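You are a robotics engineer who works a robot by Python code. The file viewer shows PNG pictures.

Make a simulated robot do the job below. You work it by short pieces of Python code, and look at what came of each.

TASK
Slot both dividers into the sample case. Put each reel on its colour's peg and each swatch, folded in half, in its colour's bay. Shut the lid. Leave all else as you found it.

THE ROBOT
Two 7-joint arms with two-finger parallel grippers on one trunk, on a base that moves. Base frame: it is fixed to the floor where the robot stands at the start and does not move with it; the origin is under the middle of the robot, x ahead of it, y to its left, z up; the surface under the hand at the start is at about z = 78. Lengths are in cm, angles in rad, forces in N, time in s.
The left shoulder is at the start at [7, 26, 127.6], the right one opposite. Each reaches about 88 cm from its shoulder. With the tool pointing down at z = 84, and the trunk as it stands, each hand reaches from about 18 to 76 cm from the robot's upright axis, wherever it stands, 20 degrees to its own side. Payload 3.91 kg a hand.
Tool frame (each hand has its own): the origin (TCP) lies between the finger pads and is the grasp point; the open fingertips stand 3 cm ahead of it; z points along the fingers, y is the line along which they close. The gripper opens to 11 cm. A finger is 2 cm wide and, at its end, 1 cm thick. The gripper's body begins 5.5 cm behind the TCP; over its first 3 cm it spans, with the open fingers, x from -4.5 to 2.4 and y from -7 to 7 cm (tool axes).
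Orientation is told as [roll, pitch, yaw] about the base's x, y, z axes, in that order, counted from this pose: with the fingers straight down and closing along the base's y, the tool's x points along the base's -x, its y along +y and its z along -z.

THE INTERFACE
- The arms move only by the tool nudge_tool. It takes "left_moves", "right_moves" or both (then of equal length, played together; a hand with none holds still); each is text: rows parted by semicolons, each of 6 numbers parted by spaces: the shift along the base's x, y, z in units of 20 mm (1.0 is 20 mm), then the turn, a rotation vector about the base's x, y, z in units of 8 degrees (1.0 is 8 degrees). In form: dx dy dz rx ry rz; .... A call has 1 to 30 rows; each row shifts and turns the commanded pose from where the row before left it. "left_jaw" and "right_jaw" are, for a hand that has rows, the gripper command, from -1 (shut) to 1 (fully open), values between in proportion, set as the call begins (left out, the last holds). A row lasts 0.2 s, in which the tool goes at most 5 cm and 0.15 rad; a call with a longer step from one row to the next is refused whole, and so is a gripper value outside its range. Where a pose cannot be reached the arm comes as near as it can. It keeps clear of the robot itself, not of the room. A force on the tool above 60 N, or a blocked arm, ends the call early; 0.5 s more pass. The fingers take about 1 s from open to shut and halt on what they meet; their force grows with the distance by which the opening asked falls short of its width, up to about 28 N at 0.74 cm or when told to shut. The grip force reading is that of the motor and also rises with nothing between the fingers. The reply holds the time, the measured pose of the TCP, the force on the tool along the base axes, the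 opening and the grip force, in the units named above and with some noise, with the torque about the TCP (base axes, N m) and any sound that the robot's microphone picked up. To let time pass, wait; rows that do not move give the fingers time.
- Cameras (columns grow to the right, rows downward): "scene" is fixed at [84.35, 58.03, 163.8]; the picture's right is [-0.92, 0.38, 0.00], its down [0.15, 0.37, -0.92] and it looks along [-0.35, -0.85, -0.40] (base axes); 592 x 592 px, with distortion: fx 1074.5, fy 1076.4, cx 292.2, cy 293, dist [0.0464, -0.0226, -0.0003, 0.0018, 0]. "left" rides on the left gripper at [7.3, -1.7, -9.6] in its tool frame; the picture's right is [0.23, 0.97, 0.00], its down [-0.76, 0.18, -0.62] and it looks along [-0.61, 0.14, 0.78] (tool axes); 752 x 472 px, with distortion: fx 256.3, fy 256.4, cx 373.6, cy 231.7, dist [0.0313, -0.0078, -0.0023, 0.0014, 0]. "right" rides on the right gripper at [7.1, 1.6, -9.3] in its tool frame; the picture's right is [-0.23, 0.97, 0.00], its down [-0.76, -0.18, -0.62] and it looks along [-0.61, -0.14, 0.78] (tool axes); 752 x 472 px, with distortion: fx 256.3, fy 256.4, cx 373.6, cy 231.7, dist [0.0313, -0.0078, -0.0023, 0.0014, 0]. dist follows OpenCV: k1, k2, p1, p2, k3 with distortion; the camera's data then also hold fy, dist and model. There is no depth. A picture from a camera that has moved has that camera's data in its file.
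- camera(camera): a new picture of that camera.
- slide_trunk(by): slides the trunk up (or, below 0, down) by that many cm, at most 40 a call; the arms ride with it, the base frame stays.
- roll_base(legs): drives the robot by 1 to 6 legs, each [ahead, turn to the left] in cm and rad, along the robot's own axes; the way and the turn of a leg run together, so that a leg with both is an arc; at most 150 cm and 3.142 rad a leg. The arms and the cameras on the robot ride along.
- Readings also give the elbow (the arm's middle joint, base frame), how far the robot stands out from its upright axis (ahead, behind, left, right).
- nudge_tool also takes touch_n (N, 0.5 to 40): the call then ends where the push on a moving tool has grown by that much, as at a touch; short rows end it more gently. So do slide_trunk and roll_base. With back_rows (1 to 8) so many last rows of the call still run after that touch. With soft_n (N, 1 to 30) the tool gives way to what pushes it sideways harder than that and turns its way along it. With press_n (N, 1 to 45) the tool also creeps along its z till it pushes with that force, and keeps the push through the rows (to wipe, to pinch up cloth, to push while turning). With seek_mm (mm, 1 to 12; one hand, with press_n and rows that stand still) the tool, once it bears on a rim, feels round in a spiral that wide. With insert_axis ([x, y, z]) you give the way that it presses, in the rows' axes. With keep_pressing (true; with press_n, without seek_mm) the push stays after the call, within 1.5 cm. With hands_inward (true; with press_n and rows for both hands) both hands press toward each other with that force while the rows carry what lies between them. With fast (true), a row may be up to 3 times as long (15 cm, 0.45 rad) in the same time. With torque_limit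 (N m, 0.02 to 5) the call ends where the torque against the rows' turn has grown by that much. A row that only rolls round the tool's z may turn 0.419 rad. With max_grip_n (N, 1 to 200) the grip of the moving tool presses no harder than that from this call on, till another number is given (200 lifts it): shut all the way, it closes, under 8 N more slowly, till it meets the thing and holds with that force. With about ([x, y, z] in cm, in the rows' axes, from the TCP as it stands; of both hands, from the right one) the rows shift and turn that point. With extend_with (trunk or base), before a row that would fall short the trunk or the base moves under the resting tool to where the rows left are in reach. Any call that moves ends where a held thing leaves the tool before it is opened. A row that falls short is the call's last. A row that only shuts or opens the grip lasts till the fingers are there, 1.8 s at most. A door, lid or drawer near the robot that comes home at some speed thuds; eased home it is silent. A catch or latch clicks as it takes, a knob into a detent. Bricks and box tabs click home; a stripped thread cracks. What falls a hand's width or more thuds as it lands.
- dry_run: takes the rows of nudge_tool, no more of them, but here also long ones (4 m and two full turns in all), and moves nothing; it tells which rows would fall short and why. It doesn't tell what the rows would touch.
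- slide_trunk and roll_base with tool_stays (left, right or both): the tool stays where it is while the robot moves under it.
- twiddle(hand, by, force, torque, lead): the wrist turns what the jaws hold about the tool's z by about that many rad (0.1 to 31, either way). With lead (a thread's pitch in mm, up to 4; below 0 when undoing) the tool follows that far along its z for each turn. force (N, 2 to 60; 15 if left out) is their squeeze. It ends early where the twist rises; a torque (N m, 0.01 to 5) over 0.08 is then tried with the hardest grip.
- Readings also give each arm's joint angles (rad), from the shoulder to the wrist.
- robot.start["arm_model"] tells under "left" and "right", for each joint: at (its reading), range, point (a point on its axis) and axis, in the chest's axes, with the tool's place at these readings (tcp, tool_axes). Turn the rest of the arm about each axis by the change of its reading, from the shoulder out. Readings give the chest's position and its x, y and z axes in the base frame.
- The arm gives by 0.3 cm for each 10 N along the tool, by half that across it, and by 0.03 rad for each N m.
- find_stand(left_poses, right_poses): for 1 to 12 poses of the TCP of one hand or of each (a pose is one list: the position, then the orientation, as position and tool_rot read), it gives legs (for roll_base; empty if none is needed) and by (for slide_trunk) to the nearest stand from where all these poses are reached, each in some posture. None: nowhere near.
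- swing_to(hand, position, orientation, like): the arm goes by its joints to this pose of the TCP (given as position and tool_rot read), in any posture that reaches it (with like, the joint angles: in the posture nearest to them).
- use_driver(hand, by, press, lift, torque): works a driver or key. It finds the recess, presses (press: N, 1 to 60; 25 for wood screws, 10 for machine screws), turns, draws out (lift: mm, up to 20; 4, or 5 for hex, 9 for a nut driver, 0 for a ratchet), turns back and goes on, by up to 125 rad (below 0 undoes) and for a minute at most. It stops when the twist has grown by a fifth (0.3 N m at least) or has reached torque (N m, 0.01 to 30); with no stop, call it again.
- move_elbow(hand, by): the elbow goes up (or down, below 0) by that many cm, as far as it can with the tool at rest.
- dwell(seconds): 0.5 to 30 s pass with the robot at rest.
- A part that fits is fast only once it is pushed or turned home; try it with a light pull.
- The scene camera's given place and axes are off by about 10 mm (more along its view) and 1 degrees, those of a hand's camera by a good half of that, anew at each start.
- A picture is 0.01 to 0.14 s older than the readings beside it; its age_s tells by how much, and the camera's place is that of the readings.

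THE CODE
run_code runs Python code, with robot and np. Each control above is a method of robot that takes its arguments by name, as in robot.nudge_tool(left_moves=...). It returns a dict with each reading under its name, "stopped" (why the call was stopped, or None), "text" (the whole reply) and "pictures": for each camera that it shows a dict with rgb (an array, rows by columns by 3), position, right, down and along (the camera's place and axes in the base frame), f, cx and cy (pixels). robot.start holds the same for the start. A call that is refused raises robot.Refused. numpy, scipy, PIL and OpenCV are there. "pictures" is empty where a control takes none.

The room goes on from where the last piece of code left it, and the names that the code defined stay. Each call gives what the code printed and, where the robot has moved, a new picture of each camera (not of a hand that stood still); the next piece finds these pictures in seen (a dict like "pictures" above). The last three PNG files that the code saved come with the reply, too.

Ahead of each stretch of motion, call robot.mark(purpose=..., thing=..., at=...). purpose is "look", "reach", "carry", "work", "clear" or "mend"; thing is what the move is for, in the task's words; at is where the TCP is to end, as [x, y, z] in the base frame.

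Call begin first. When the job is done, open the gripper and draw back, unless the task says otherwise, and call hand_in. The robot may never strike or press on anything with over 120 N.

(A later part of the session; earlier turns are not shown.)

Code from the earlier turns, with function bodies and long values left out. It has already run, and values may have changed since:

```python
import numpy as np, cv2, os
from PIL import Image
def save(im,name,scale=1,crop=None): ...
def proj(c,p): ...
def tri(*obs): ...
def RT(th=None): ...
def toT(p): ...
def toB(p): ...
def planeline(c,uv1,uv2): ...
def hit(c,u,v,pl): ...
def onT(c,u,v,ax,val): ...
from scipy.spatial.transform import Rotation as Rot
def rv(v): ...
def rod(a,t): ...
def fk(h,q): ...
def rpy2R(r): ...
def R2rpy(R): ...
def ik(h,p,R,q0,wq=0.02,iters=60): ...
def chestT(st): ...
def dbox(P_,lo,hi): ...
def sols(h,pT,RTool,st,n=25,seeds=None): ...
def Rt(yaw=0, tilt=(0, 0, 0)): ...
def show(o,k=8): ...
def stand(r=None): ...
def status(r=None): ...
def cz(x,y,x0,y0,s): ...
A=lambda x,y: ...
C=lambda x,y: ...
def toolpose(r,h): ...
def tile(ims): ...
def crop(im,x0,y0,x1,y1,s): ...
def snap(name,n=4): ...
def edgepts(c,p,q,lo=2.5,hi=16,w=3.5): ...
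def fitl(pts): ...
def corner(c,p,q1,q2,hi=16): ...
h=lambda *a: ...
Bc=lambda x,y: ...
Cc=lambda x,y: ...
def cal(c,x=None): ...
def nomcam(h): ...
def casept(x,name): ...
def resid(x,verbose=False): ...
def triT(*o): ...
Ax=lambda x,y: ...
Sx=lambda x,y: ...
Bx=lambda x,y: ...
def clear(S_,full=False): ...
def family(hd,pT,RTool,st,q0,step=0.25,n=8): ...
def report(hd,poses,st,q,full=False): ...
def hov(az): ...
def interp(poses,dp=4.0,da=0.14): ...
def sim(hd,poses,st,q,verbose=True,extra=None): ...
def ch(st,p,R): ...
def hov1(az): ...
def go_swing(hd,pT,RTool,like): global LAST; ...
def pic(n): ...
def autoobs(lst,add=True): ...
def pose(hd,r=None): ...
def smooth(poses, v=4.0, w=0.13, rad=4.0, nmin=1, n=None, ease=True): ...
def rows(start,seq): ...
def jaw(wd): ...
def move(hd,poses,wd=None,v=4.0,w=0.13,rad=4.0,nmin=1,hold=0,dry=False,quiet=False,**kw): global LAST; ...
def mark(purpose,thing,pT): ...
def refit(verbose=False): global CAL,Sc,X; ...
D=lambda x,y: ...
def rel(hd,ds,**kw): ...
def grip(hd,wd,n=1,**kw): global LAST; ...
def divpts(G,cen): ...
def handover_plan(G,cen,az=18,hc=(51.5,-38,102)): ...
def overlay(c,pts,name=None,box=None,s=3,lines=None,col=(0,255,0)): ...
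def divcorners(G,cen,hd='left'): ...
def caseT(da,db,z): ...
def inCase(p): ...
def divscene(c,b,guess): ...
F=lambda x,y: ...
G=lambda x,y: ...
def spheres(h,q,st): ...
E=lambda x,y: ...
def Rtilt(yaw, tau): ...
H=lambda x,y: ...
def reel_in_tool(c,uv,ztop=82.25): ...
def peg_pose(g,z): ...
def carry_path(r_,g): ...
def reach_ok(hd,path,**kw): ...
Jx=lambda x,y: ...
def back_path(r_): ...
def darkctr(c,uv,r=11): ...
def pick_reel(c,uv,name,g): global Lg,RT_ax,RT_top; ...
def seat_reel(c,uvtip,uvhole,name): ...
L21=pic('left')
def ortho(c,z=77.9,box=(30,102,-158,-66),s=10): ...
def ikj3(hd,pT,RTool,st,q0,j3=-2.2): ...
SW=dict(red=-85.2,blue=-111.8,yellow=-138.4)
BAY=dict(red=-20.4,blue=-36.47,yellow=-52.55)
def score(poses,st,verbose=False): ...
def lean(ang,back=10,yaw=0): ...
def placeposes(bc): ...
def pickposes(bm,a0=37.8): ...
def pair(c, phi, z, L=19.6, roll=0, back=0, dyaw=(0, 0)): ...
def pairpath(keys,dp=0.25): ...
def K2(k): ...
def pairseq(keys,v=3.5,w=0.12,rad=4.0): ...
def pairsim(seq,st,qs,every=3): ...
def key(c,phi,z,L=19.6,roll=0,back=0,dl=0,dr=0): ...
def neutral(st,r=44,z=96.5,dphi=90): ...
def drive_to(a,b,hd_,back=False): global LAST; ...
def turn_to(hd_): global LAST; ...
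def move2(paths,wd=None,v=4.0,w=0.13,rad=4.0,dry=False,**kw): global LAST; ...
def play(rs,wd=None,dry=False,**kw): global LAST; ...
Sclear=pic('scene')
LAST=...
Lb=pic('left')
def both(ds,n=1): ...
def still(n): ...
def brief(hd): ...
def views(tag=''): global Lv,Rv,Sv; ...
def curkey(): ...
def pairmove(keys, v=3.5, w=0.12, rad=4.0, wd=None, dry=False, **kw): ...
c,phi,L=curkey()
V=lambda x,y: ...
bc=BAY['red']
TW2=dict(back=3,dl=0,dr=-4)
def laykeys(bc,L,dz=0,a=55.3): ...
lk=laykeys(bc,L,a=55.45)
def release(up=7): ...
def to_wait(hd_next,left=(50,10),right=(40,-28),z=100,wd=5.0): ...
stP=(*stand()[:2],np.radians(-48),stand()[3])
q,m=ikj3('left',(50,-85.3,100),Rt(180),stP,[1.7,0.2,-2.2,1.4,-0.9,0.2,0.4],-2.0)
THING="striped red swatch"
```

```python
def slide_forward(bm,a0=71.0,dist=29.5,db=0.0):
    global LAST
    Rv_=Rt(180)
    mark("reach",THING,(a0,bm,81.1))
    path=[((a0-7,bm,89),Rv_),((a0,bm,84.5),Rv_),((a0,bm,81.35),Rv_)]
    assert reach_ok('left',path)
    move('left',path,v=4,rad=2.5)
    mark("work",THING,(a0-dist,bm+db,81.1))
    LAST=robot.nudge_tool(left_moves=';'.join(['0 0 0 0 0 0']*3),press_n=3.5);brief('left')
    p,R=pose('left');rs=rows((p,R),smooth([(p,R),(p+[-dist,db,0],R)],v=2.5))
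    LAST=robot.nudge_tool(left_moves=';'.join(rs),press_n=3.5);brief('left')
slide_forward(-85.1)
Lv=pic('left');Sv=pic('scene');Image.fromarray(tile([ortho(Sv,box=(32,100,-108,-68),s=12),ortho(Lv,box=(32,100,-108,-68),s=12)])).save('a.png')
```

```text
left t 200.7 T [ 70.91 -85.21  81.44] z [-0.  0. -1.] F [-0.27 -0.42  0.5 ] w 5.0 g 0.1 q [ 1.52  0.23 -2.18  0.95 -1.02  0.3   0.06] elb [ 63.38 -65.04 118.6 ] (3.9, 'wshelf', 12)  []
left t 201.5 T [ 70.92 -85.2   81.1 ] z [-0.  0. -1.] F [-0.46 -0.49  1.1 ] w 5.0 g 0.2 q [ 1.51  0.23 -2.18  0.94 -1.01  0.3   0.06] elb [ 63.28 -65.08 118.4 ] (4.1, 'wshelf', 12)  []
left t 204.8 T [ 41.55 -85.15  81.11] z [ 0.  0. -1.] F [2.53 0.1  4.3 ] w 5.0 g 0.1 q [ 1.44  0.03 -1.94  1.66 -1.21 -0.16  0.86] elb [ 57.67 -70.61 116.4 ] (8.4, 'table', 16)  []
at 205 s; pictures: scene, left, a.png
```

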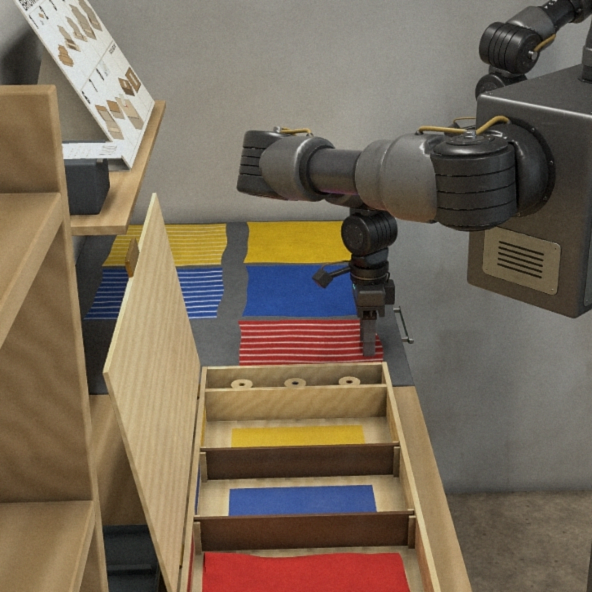

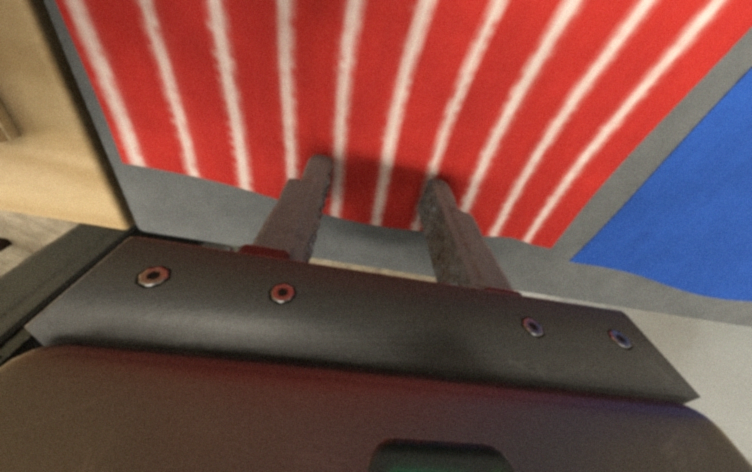

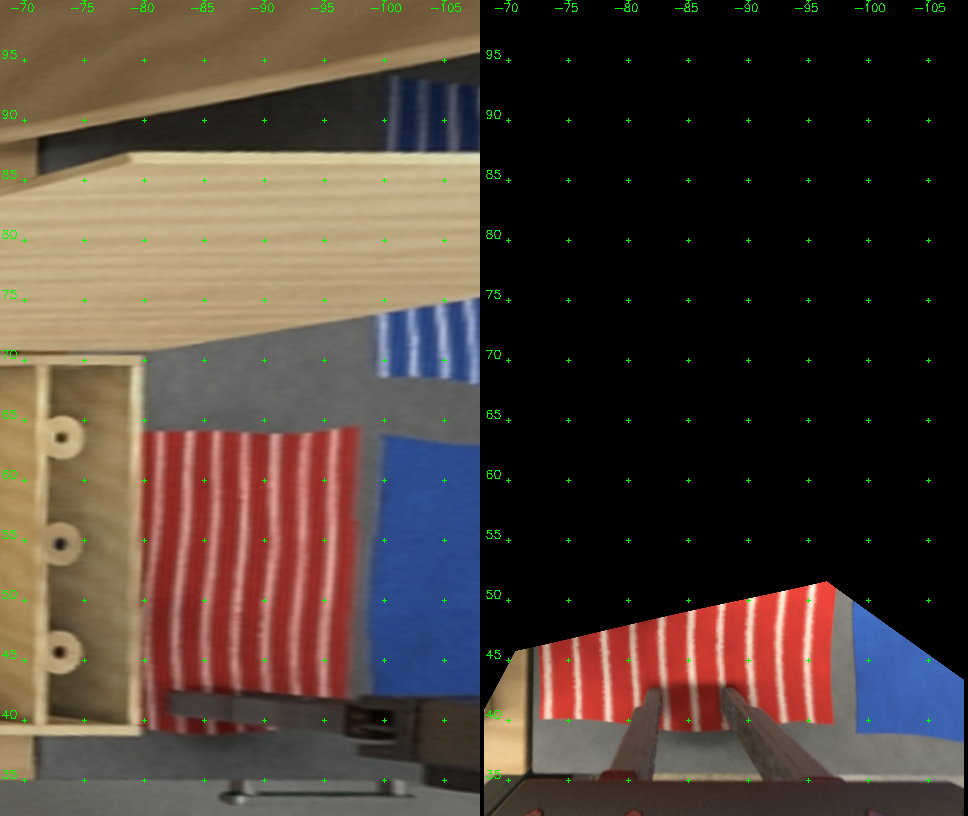

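```python
def pinch_pose(near,far,z):
    d=np.array(far)-np.array(near);return key((np.array(far)+np.array(near))/2,np.degrees(np.arctan2(d[1],d[0])),z,np.linalg.norm(d))
def approach(near,far,z=78.3,rmid=None):
    ps=K2(np.array(pinch_pose(near,far,z)));paths={}
    pl,Rl=pose('left');pt,Rtl=ps['left']
    paths['left']=([(pl+[1,0,3.5],Rl),(pt+[0,0,3.5],Rtl)] if pl[2]<85 else [(pt+[0,0,5],Rtl)])+[ps['left']]
    pr_,Rr=pose('right');pt,Rtr=ps['right']
    paths['right']=[(pt+[0,0,6],Rtr),ps['right']]
    if pl[2]<85: paths['right']=[((pt+pr_)/2*[1,1,0]+[0,0,94],Rtr)]+paths['right']
    mark("reach",THING,ps['left'][0]);move2(paths,wd=5.0,v=3.8,rad=2.5)
def pinch():
    mark("work",THING,pose('left')[0]-[0,0,0.2])
    play(still(4),press_n=5)
    play(still(1),wd=0,press_n=5)
approach((41.7,-84.8),(61.3,-85.4))
pinch()
views();Image.fromarray(tile([ortho(Lv,box=(34,68,-102,-68),s=18),ortho(Rv,box=(34,68,-102,-68),s=18)])).save('a.png')
```

```text
left t 207.8 T [ 61.2  -85.4   81.12] z [-0.  0. -1.] F [ 0.13 -0.06  1.5 ] w 5.0 g 0.1 q [ 1.5   0.26 -2.03  1.29 -1.09  0.07  0.29] elb [ 63.61 -64.53 118.4 ] (6.5, 'lid', 6)  []
right t 207.8 T [ 41.73 -84.76  81.26] z [ 0.  0. -1.] F [-0.04  0.09 -0.1 ] w 4.98 g 0.1 q [ 1.59 -0.19 -2.17  1.56 -0.96  0.02 -0.61] elb [ 27.49 -98.   121.2 ] (8.6, 'table', 17)  
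left t 208.9 T [ 61.17 -85.41  81.1 ] z [-0.  0. -1.] F [0.14 0.48 6.1 ] w 5.0 g 0.0 q [ 1.5   0.26 -2.03  1.29 -1.09  0.06  0.28] elb [ 63.65 -64.62 118.3 ] (6.6, 'lid', 6)  []
right t 208.9 T [ 41.72 -84.79  81.1 ] z [ 0. -0. -1.] F [-0.6  -0.12  5.5 ] w 4.98 g 0.0 q [ 1.58 -0.19 -2.18  1.55 -0.96  0.02 -0.62] elb [ 27.49 -98.   121.  ] (8.4, 'table', 16)  
left t 210.8 T [ 61.1  -85.38  81.1 ] z [-0. -0. -1.] F [-1.46  0.2   5.3 ] w 0.18 g 28.2 q [ 1.5   0.26 -2.03  1.3  -1.09  0.06  0.29] elb [ 63.7  -64.49 118.3 ] (6.5, 'lid', 6)  []
right t 210.8 T [ 41.73 -84.68  81.1 ] z [ 0.  0. -1.] F [-0.28  1.6   4.4 ] w 0.18 g 27.8 q [ 1.58 -0.19 -2.17  1.55 -0.96  0.02 -0.61] elb [ 27.49 -98.   120.9 ] (8.4, 'table', 17)
at 211 s; pictures: scene, right, left, a.png
```

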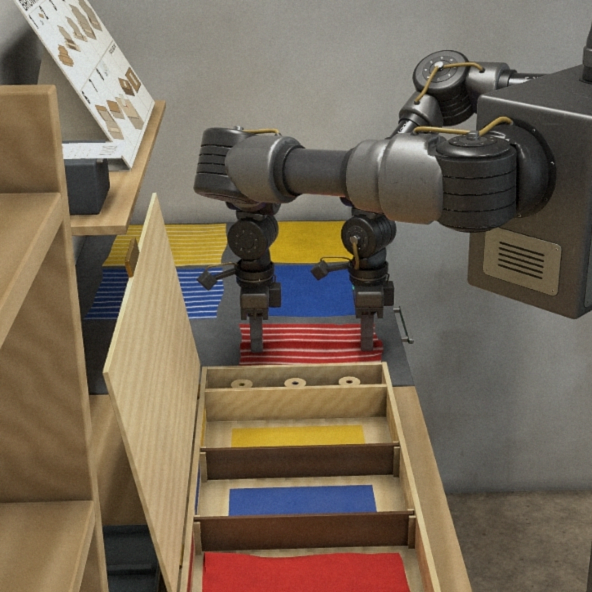

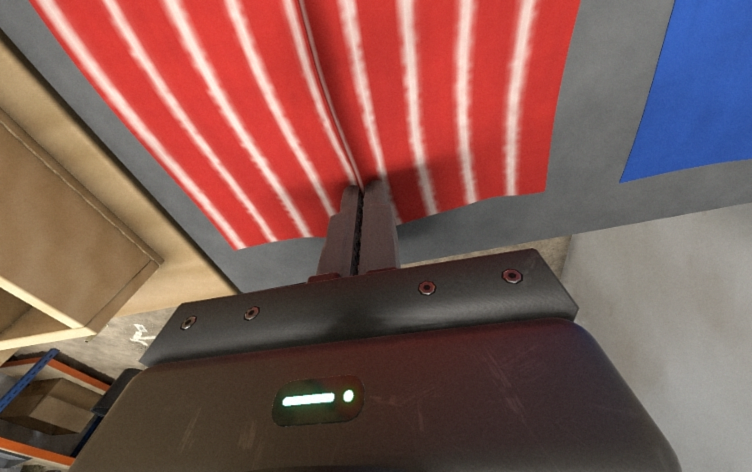

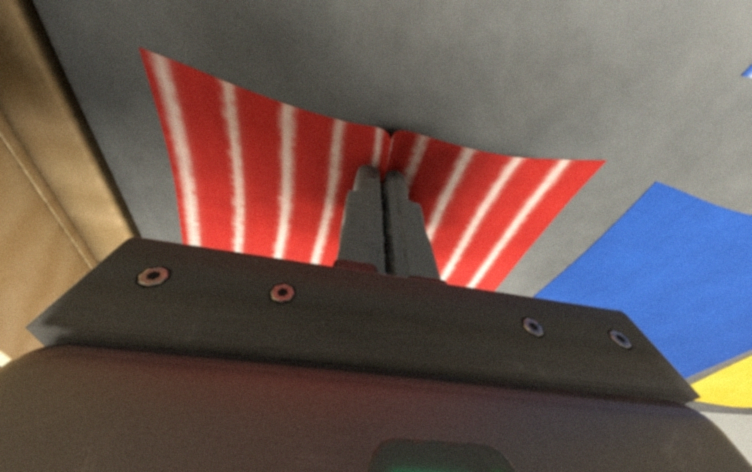

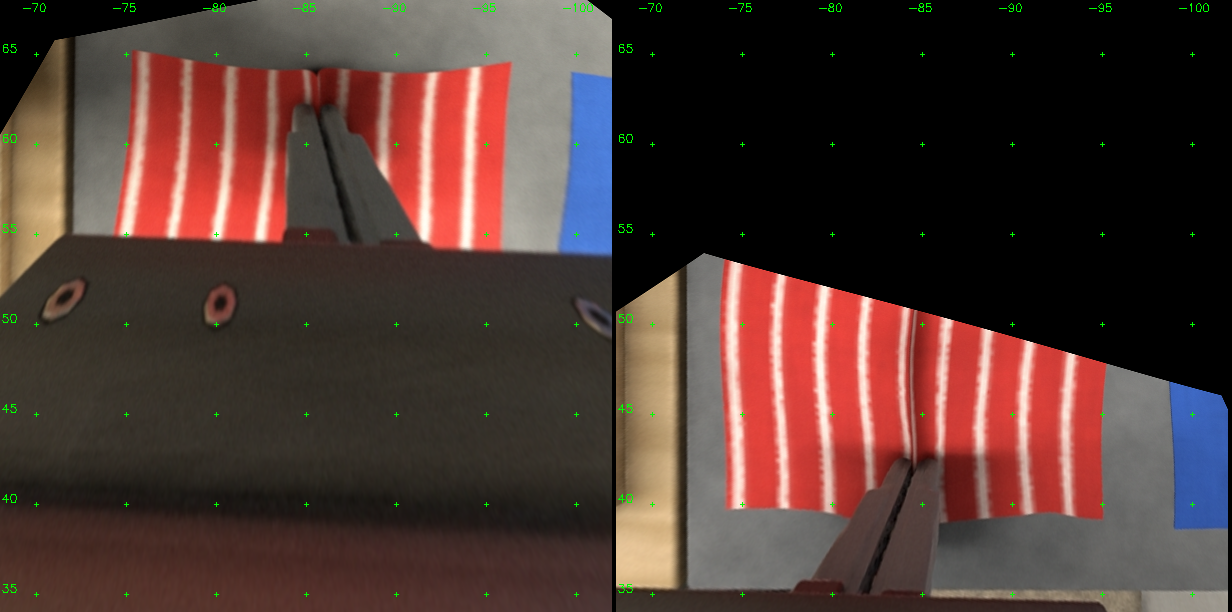

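```python
def lift_carry(hd_place,bc,a=55.4,zc=97.8):
    global LL,lk
    c,phi,L=curkey();LL=min(L,19.5)-0.1
    k0=key(c[:2],phi,c[2],L);k1=key(c[:2],phi,92.5,LL);kn=neutral(stand(),z=zc);kn[4]=LL
    mark("carry",THING,(45.5,bc-4.9,83))
    pairmove([k0,k1,kn],v=3.2)
    assert LAST['left_grip_width']>0.08 and LAST['right_grip_width']>0.08
    turn_to(hd_place)
def to_bay(bc,a=55.4,dz=0):
    global lk
    c,phi,L_=curkey();kn=key(c[:2],phi,c[2],LL);lk=laykeys(bc,LL,dz,a)
    pairmove([kn,lk[0]])
    views();Image.fromarray(np.vstack([crop(Lv['rgb'],100,0,660,290,2),crop(Rv['rgb'],100,0,660,290,2)])).save('a.png')
lift_carry(37,BAY['red']);to_bay(BAY['red'],55.4,0.35)
```

```text
left t 213.9 T [ 46.63 -80.32 100.61] z [-0.  0. -1.] F [-0.62 -0.34  0.6 ] w 0.18 g 28.3 q [ 1.94  0.24 -1.91  2.05 -1.19  0.21  1.78] elb [ 61.84 -63.8  135.1 ] (9.7, 'wshelf', 6)  []
right t 213.9 T [ 32.57 -93.64 100.53] z [-0.01 -0.   -1.  ] F [ 0.28  0.11 -0.1 ] w 0.18 g 27.9 q [ 2.04  0.2  -2.06  2.05 -1.03  0.24 -1.33] elb [  15.42 -105.96  138.1 ] (27.8, 'table', 17)  
stand 9.559369021640263 -54.94479651348346 37.623621685391335 122.38 None
left t 221.6 T [ 45.56 -12.54  99.02] z [ 0.06  0.42 -0.91] F [ 0.68 -0.39  0.4 ] w 0.18 g 28.1 q [ 1.98 -0.01 -2.16  1.76 -1.28  0.03  2.59] elb [ 29.05 -10.75 135.7 ] (18.0, 'case', 15)  []
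right t 221.6 T [ 64.84 -12.71  99.02] z [ 0.05  0.42 -0.9 ] F [-0.14  0.37  0.  ] w 0.18 g 27.6 q [ 1.85 -0.02 -2.27  1.13 -0.6   0.33 -2.59] elb [ 58.3  -46.44 131.  ] (4.8, 'lid', 16)
at 222 s; pictures: scene, right, left, a.png
```

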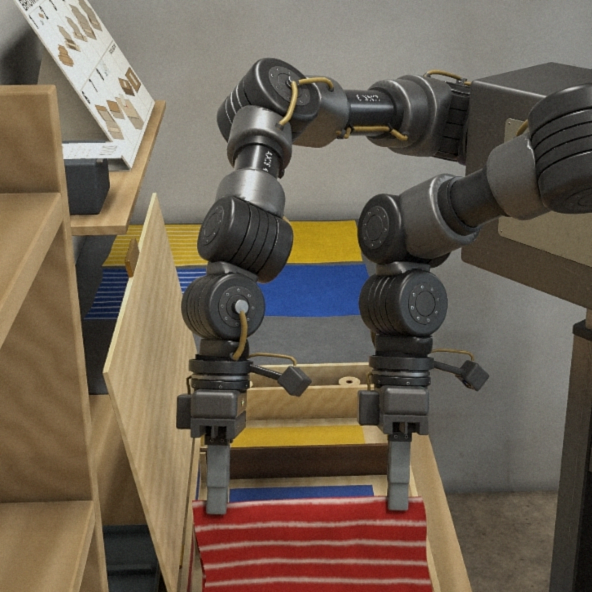

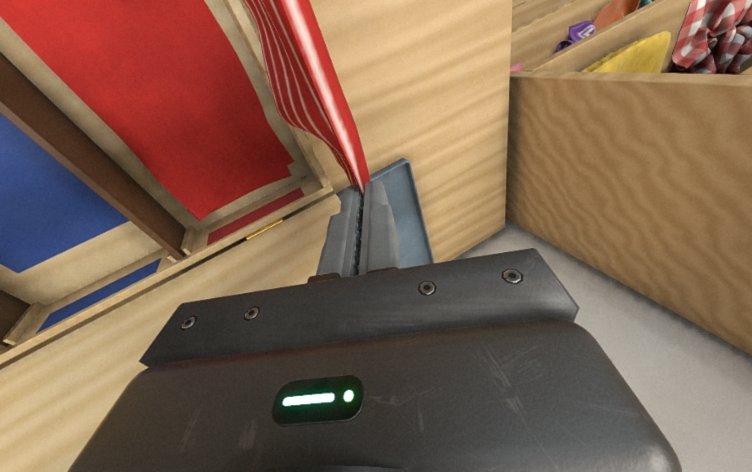

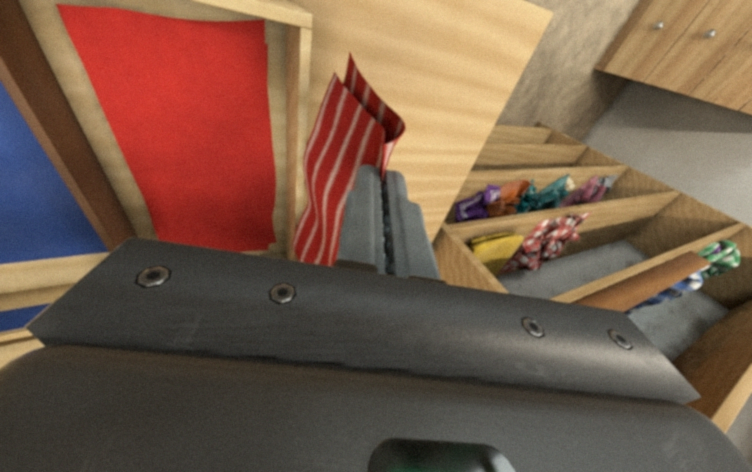

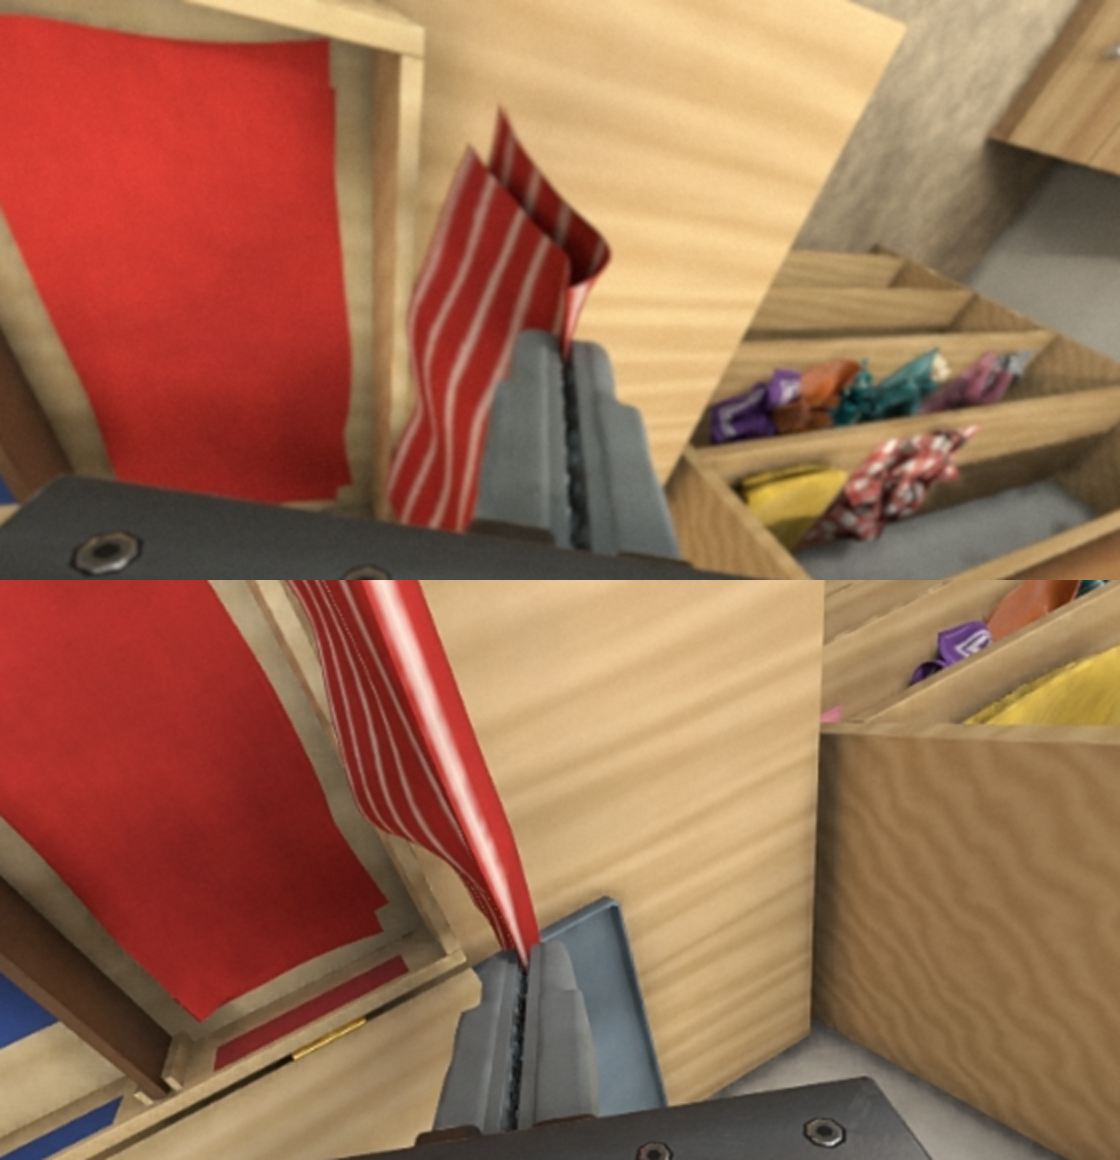

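```python
import inspect
print(status())
for k in lk: print(k)
```

```text
t 221.6 stopped None stand [  9.52 -54.91  37.58 122.38]
left T [ 45.56 -12.54  99.02] z [ 0.06  0.42 -0.91] y [0.   0.91 0.42] F [ 0.68 -0.39  0.4 ] w 0.18 g 28.1 
    q [ 1.98 -0.01 -2.16  1.76 -1.28  0.03  2.59] elb [ 29.05 -10.75 135.7 ] (18.0, 'case', 15)
right T [ 64.84 -12.71  99.02] z [ 0.05  0.42 -0.9 ] y [0.08 0.9  0.43] F [-0.14  0.37  0.  ] w 0.18 g 27.6 
    q [ 1.85 -0.02 -2.27  1.13 -0.6   0.33 -2.59] elb [ 58.3  -46.44 131.  ] (4.8, 'lid', 16)
None
[55.4, -11.399999999999999, 179.8, 96.3, 19.272648673531307, 25, 3, 0, -4]
[55.4, -10.499999999999998, 179.8, 93.2, 19.272648673531307, 25, 3, 0, -4]
[55.4, -16.7, 179.8, 89.5, 19.272648673531307, 25, 3, 0, -4]
[55.4, -20.9, 179.8, 85.05, 19.272648673531307, 24, 3, 0, -4]
[55.4, -23.7, 179.8, 81.64999999999999, 19.272648673531307, 21, 3, 0, -4]
[55.4, -24.5, 179.8, 80.25, 19.272648673531307, 16, 3, 0, -4]
at 222 s; pictures: none, as the robot has not moved
```

```python
views();Image.fromarray(np.vstack([crop(Lv['rgb'],100,0,660,330,2),crop(Rv['rgb'],100,0,660,330,2)])).save('a.png')
Image.fromarray(Sv['rgb']).resize((1184,1184)).save('b.png')
```

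```text
at 222 s; pictures: a.png, b.png
```

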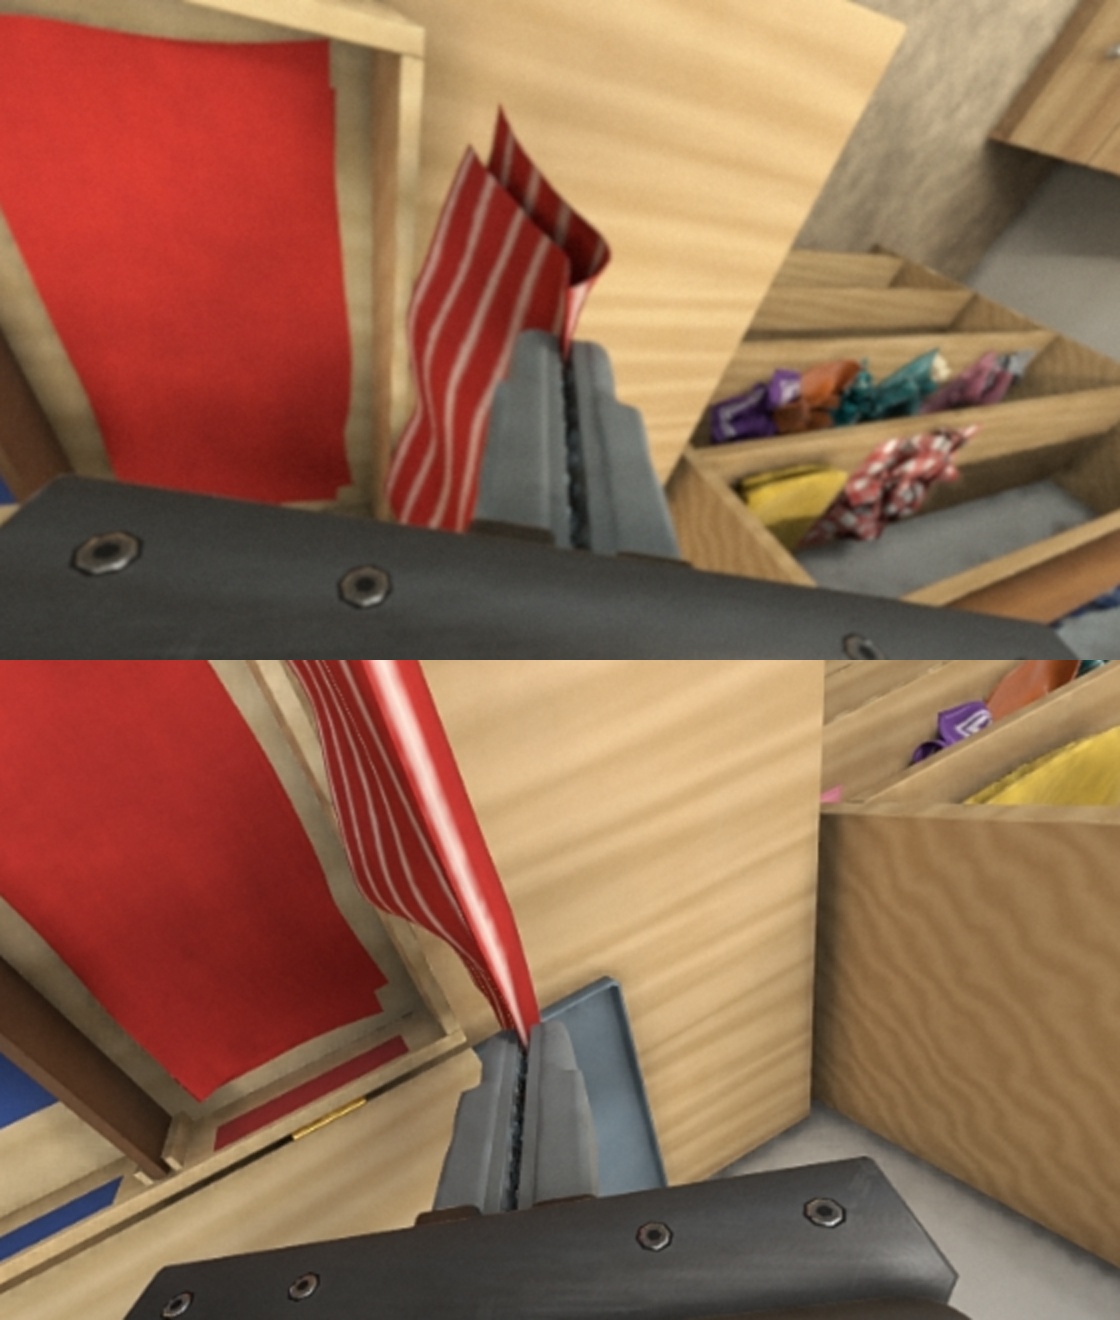

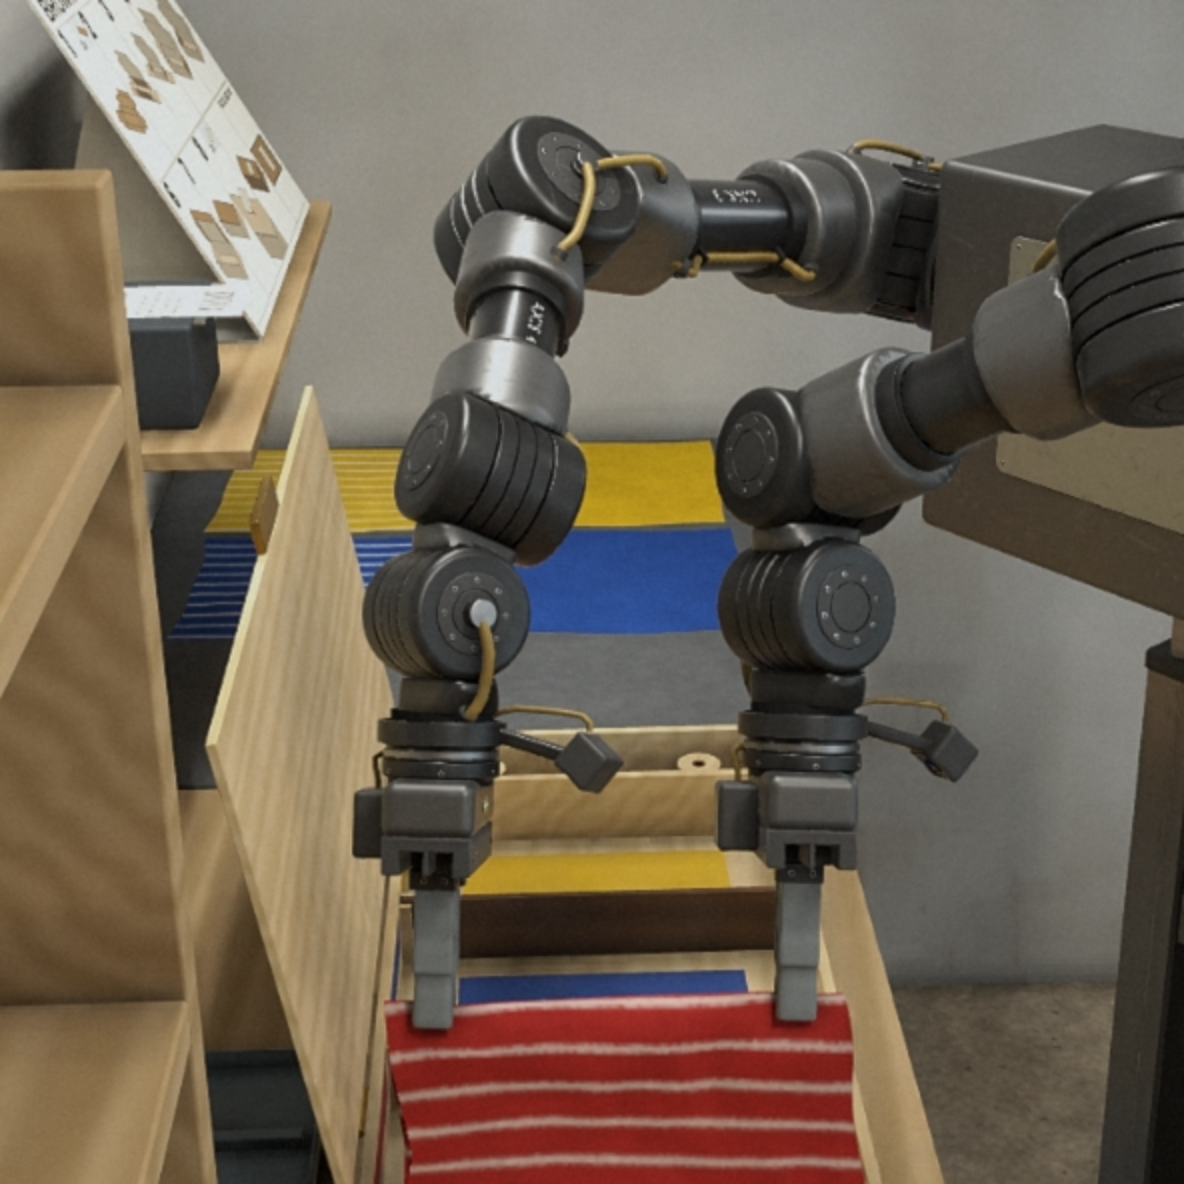

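```python
bc=BAY['red']
lk2=[list(k) for k in lk]
for k in lk2[1:]:k[4]=19.45
k1=list(lk2[1]);k1[1]=bc+10.8;k1[3]=95.9
lk2[1][1]=bc+10.6
lk2=[lk2[0],k1]+lk2[1:]
mark("carry",THING,(45.5,bc-4.9,83))
pairmove(lk2[:6],v=1.5,rad=1.25)
status()
views();Image.fromarray(np.vstack([crop(Lv['rgb'],100,0,660,330,2),crop(Rv['rgb'],100,0,660,330,2)])).save('a.png')
```

```text
left t 226.2 T [ 45.55 -24.78  84.39] z [ 0.05  0.36 -0.93] F [ 1.66 -0.44  0.4 ] w 0.18 g 27.7 q [ 1.66 -0.27 -2.2   1.62 -1.25 -0.13  2.79] elb [ 35.25 -18.14 123.4 ] (3.8, 'case', 15)  []
right t 226.2 T [ 64.99 -24.84  84.46] z [ 0.06  0.36 -0.93] F [-1.49 -0.03 -0.1 ] w 0.18 g 27.9 q [ 1.67  0.21 -2.32  1.45 -0.53 -0.01 -2.68] elb [ 64.11 -52.8  123.8 ] (2.2, 'lid', 16)  
t 226.2 stopped None stand [  9.53 -54.89  37.58 122.17]
left T [ 45.55 -24.78  84.39] z [ 0.05  0.36 -0.93] y [0.01 0.93 0.36] F [ 1.66 -0.44  0.4 ] w 0.18 g 27.7 
    q [ 1.66 -0.27 -2.2   1.62 -1.25 -0.13  2.79] elb [ 35.25 -18.14 123.4 ] (3.8, 'case', 15)
right T [ 64.99 -24.84  84.46] z [ 0.06  0.36 -0.93] y [0.07 0.93 0.36] F [-1.49 -0.03 -0.1 ] w 0.18 g 27.9 
    q [ 1.67  0.21 -2.32  1.45 -0.53 -0.01 -2.68] elb [ 64.11 -52.8  123.8 ] (2.2, 'lid', 16)
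at 226 s; pictures: scene, right, left, a.png
```

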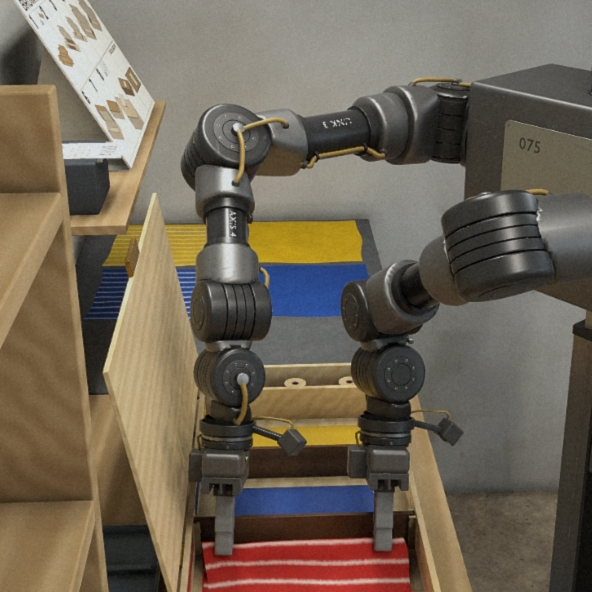

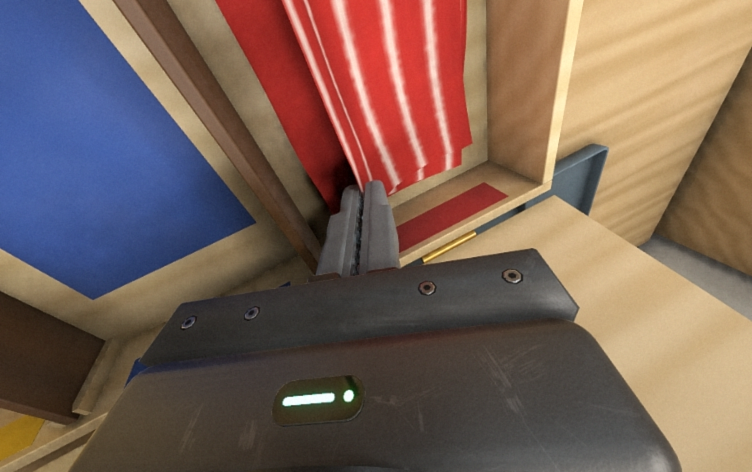

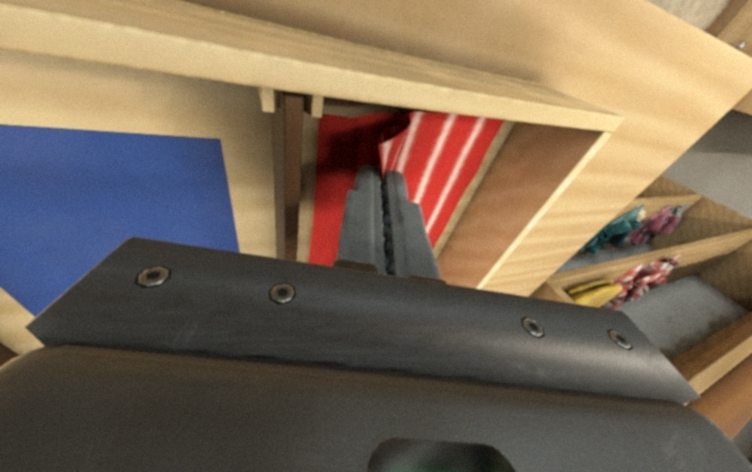

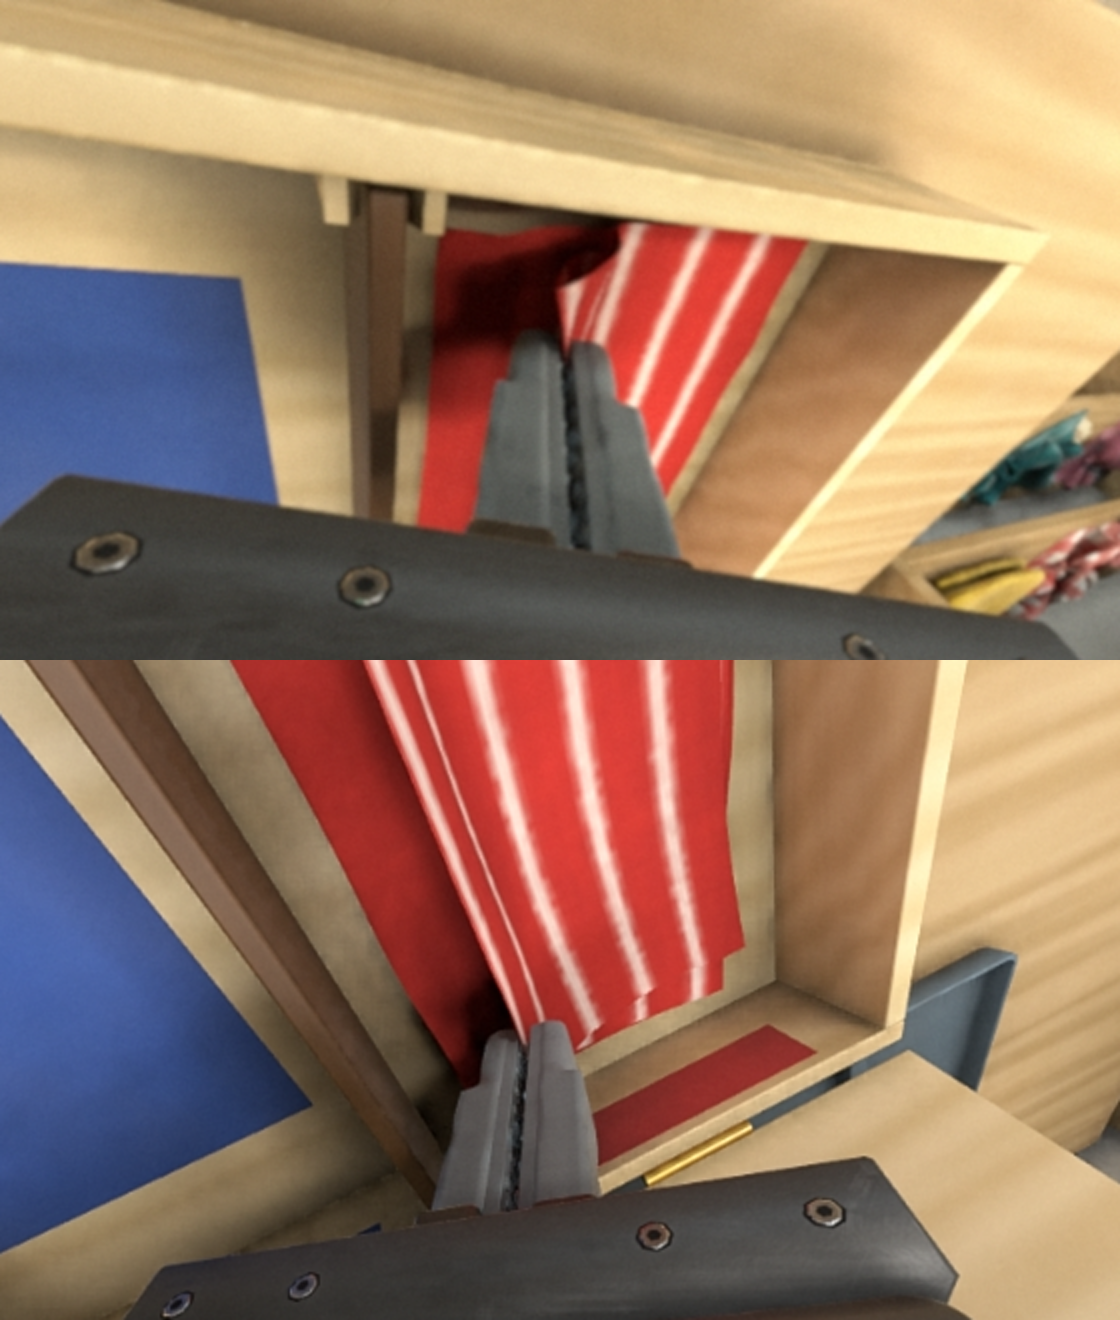

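```python
pairmove(lk2[5:],v=1.0)
release(8)
views()
save(np.hstack([ortho(Lv,78.9,(38,72,-32,-8),22),ortho(Rv,78.9,(38,72,-32,-8),22)]),'a.png') if False else Image.fromarray(np.hstack([np.asarray(ortho(Lv,78.9,(38,72,-32,-8),22)),np.asarray(ortho(Rv,78.9,(38,72,-32,-8),22))])).save('a.png')
```

```text
left t 227.9 T [ 45.43 -25.23  83.13] z [ 0.05  0.27 -0.96] F [ 2.15 -0.04  0.  ] w 0.18 g 27.7 q [ 1.6  -0.2  -2.15  1.61 -1.22 -0.15  2.73] elb [ 34.34 -15.71 121.8 ] (3.0, 'case', 15)  []
right t 227.9 T [ 64.92 -25.21  83.04] z [ 0.05  0.27 -0.96] F [-1.65  0.13  0.  ] w 0.18 g 28.1 q [ 1.65  0.15 -2.34  1.37 -0.59  0.07 -2.67] elb [ 63.03 -51.07 123.2 ] (2.1, 'lid', 16)  
left t 229.5 T [ 45.46 -25.33  83.2 ] z [ 0.05  0.27 -0.96] F [-0.02 -0.22  0.2 ] w 1.48 g 0.1 q [ 1.6  -0.2  -2.15  1.61 -1.22 -0.15  2.73] elb [ 34.37 -15.8  121.8 ] (3.2, 'case', 15)  []
right t 229.5 T [ 64.94 -25.31  83.11] z [ 0.06  0.28 -0.96] F [ 0.21  0.29 -0.3 ] w 1.48 g 0.1 q [ 1.66  0.15 -2.34  1.38 -0.59  0.05 -2.67] elb [ 63.03 -51.07 123.3 ] (2.1, 'lid', 16)  
left t 231.1 T [ 44.99 -27.5   90.88] z [ 0.05  0.27 -0.96] F [ 0.29 -0.21  0.9 ] w 1.48 g 0.1 q [ 1.74 -0.2  -2.    1.75 -1.33 -0.05  2.83] elb [ 34.2  -16.19 127.2 ] (10.8, 'case', 15)  []
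right t 231.1 T [ 64.43 -27.5   90.86] z [ 0.06  0.28 -0.96] F [ 0.37  0.14 -0.4 ] w 1.48 g 0.1 q [ 1.83  0.24 -2.3   1.59 -0.67  0.06 -2.61] elb [ 64.04 -54.32 129.7 ] (3.9, 'lid', 16)
at 231 s; pictures: scene, right, left, a.png
```

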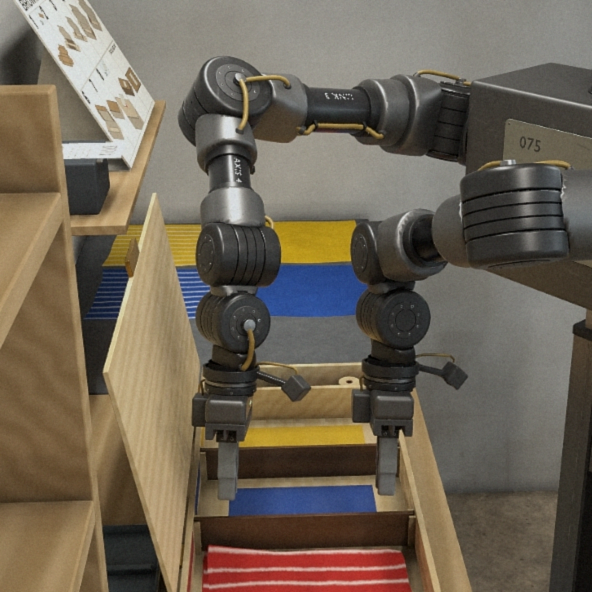

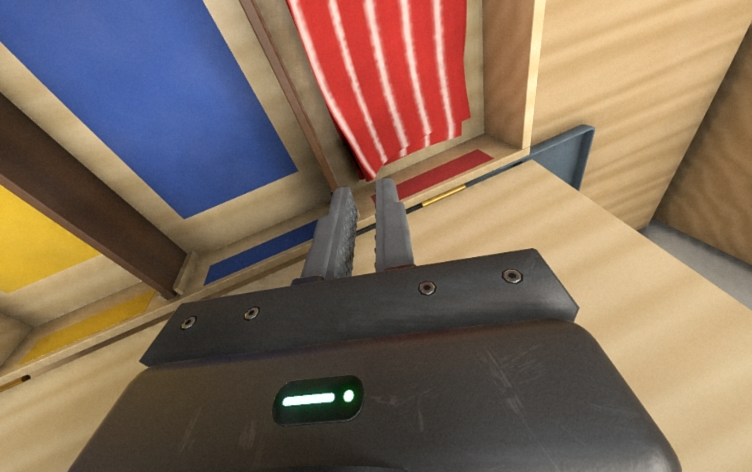

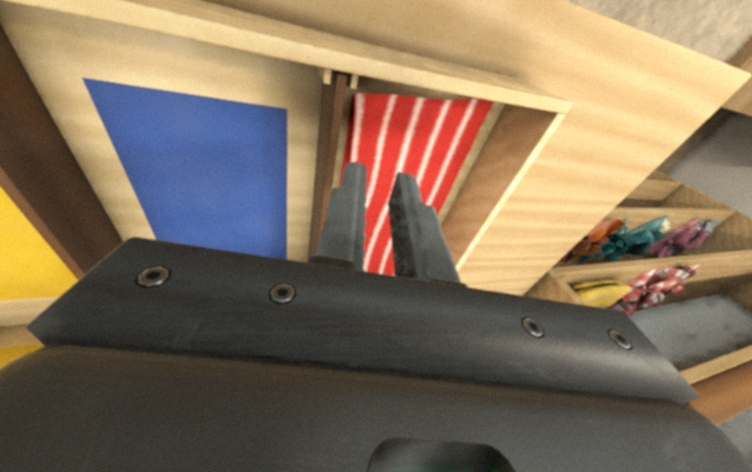

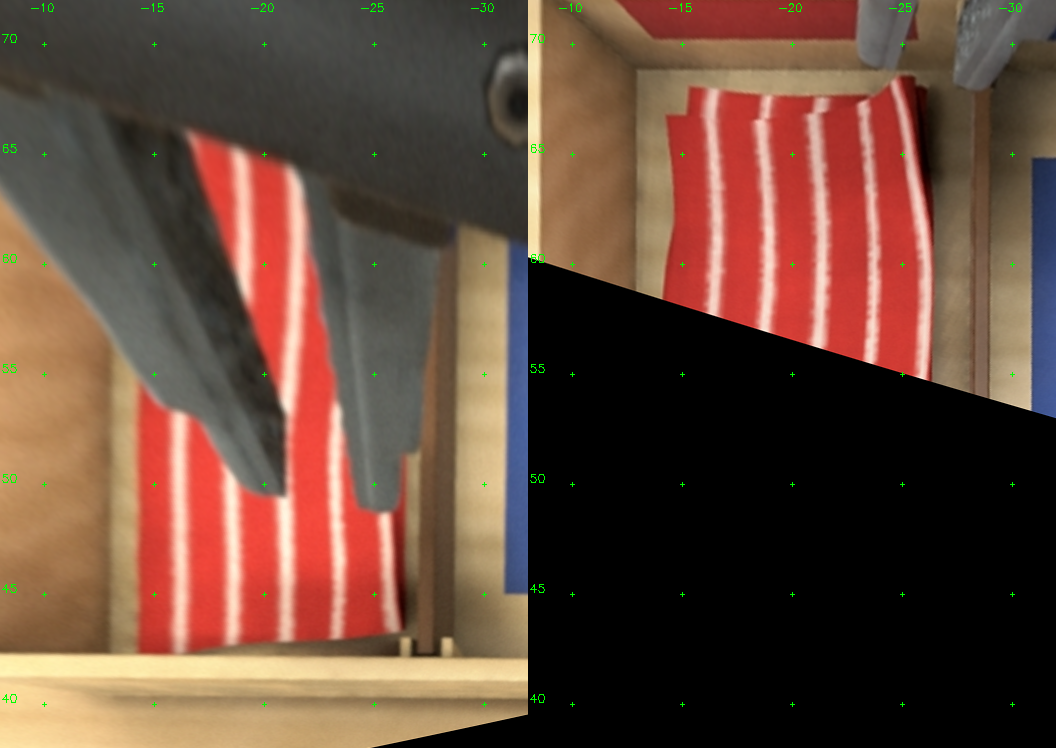

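```python
def placeposes2(bc):
    ks=laykeys(bc,19.5,0,55.4);ks[0][1]=bc+10.8;out=[]
    for k in(ks[0],ks[-1]):
        ps=K2(np.array(k));out+=[('right',*ps['right'],-2.6),('left',*ps['left'],2.7)]
    return out
import time;t0=time.time()
for col,b0s in(('blue',(-68,-72,-76)),):
  for b0 in b0s:
    for zc in (116,120):
        sp=[(round(score(pickposes(SW[col]),(5.5,b0,np.radians(h),zc)),2),h) for h in(-40,-45,-50,-55,-60)]
        sl=[(round(score(placeposes2(BAY[col]),(5.5,b0,np.radians(h),zc)),2),h) for h in(30,35,40,45,50)]
        print(col,b0,zc,sp,sl,round(time.time()-t0))
```

```text
blue -68 116 [(-1, -40), (-1, -45), (-1, -50), (0.18, -55), (0.04, -60)] [(0.12, 30), (0.19, 35), (0.02, 40), (-0.18, 45), (-0.37, 50)] 0
blue -68 120 [(-1, -40), (-1, -45), (-1, -50), (0.18, -55), (-0.01, -60)] [(0.1, 30), (0.14, 35), (0.02, 40), (-0.17, 45), (-0.36, 50)] 0
blue -72 116 [(-1, -40), (0.08, -45), (0.25, -50), (0.25, -55), (0.0, -60)] [(-1, 30), (-1, 35), (0.19, 40), (-0.01, 45), (-0.21, 50)] 0
blue -72 120 [(-1, -40), (-1, -45), (0.29, -50), (0.23, -55), (-0.03, -60)] [(-1, 30), (-0.02, 35), (0.18, 40), (-0.01, 45), (-0.21, 50)] 0
blue -76 116 [(0.24, -40), (0.3, -45), (0.31, -50), (0.15, -55), (-0.07, -60)] [(-1, 30), (-1, 35), (-1, 40), (0.15, 45), (-0.06, 50)] 0
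blue -76 120 [(0.14, -40), (0.34, -45), (0.35, -50), (0.14, -55), (-0.09, -60)] [(-1, 30), (-1, 35), (-1, 40), (0.15, 45), (-0.07, 50)] 0
at 231 s; pictures: none, as the robot has not moved
```

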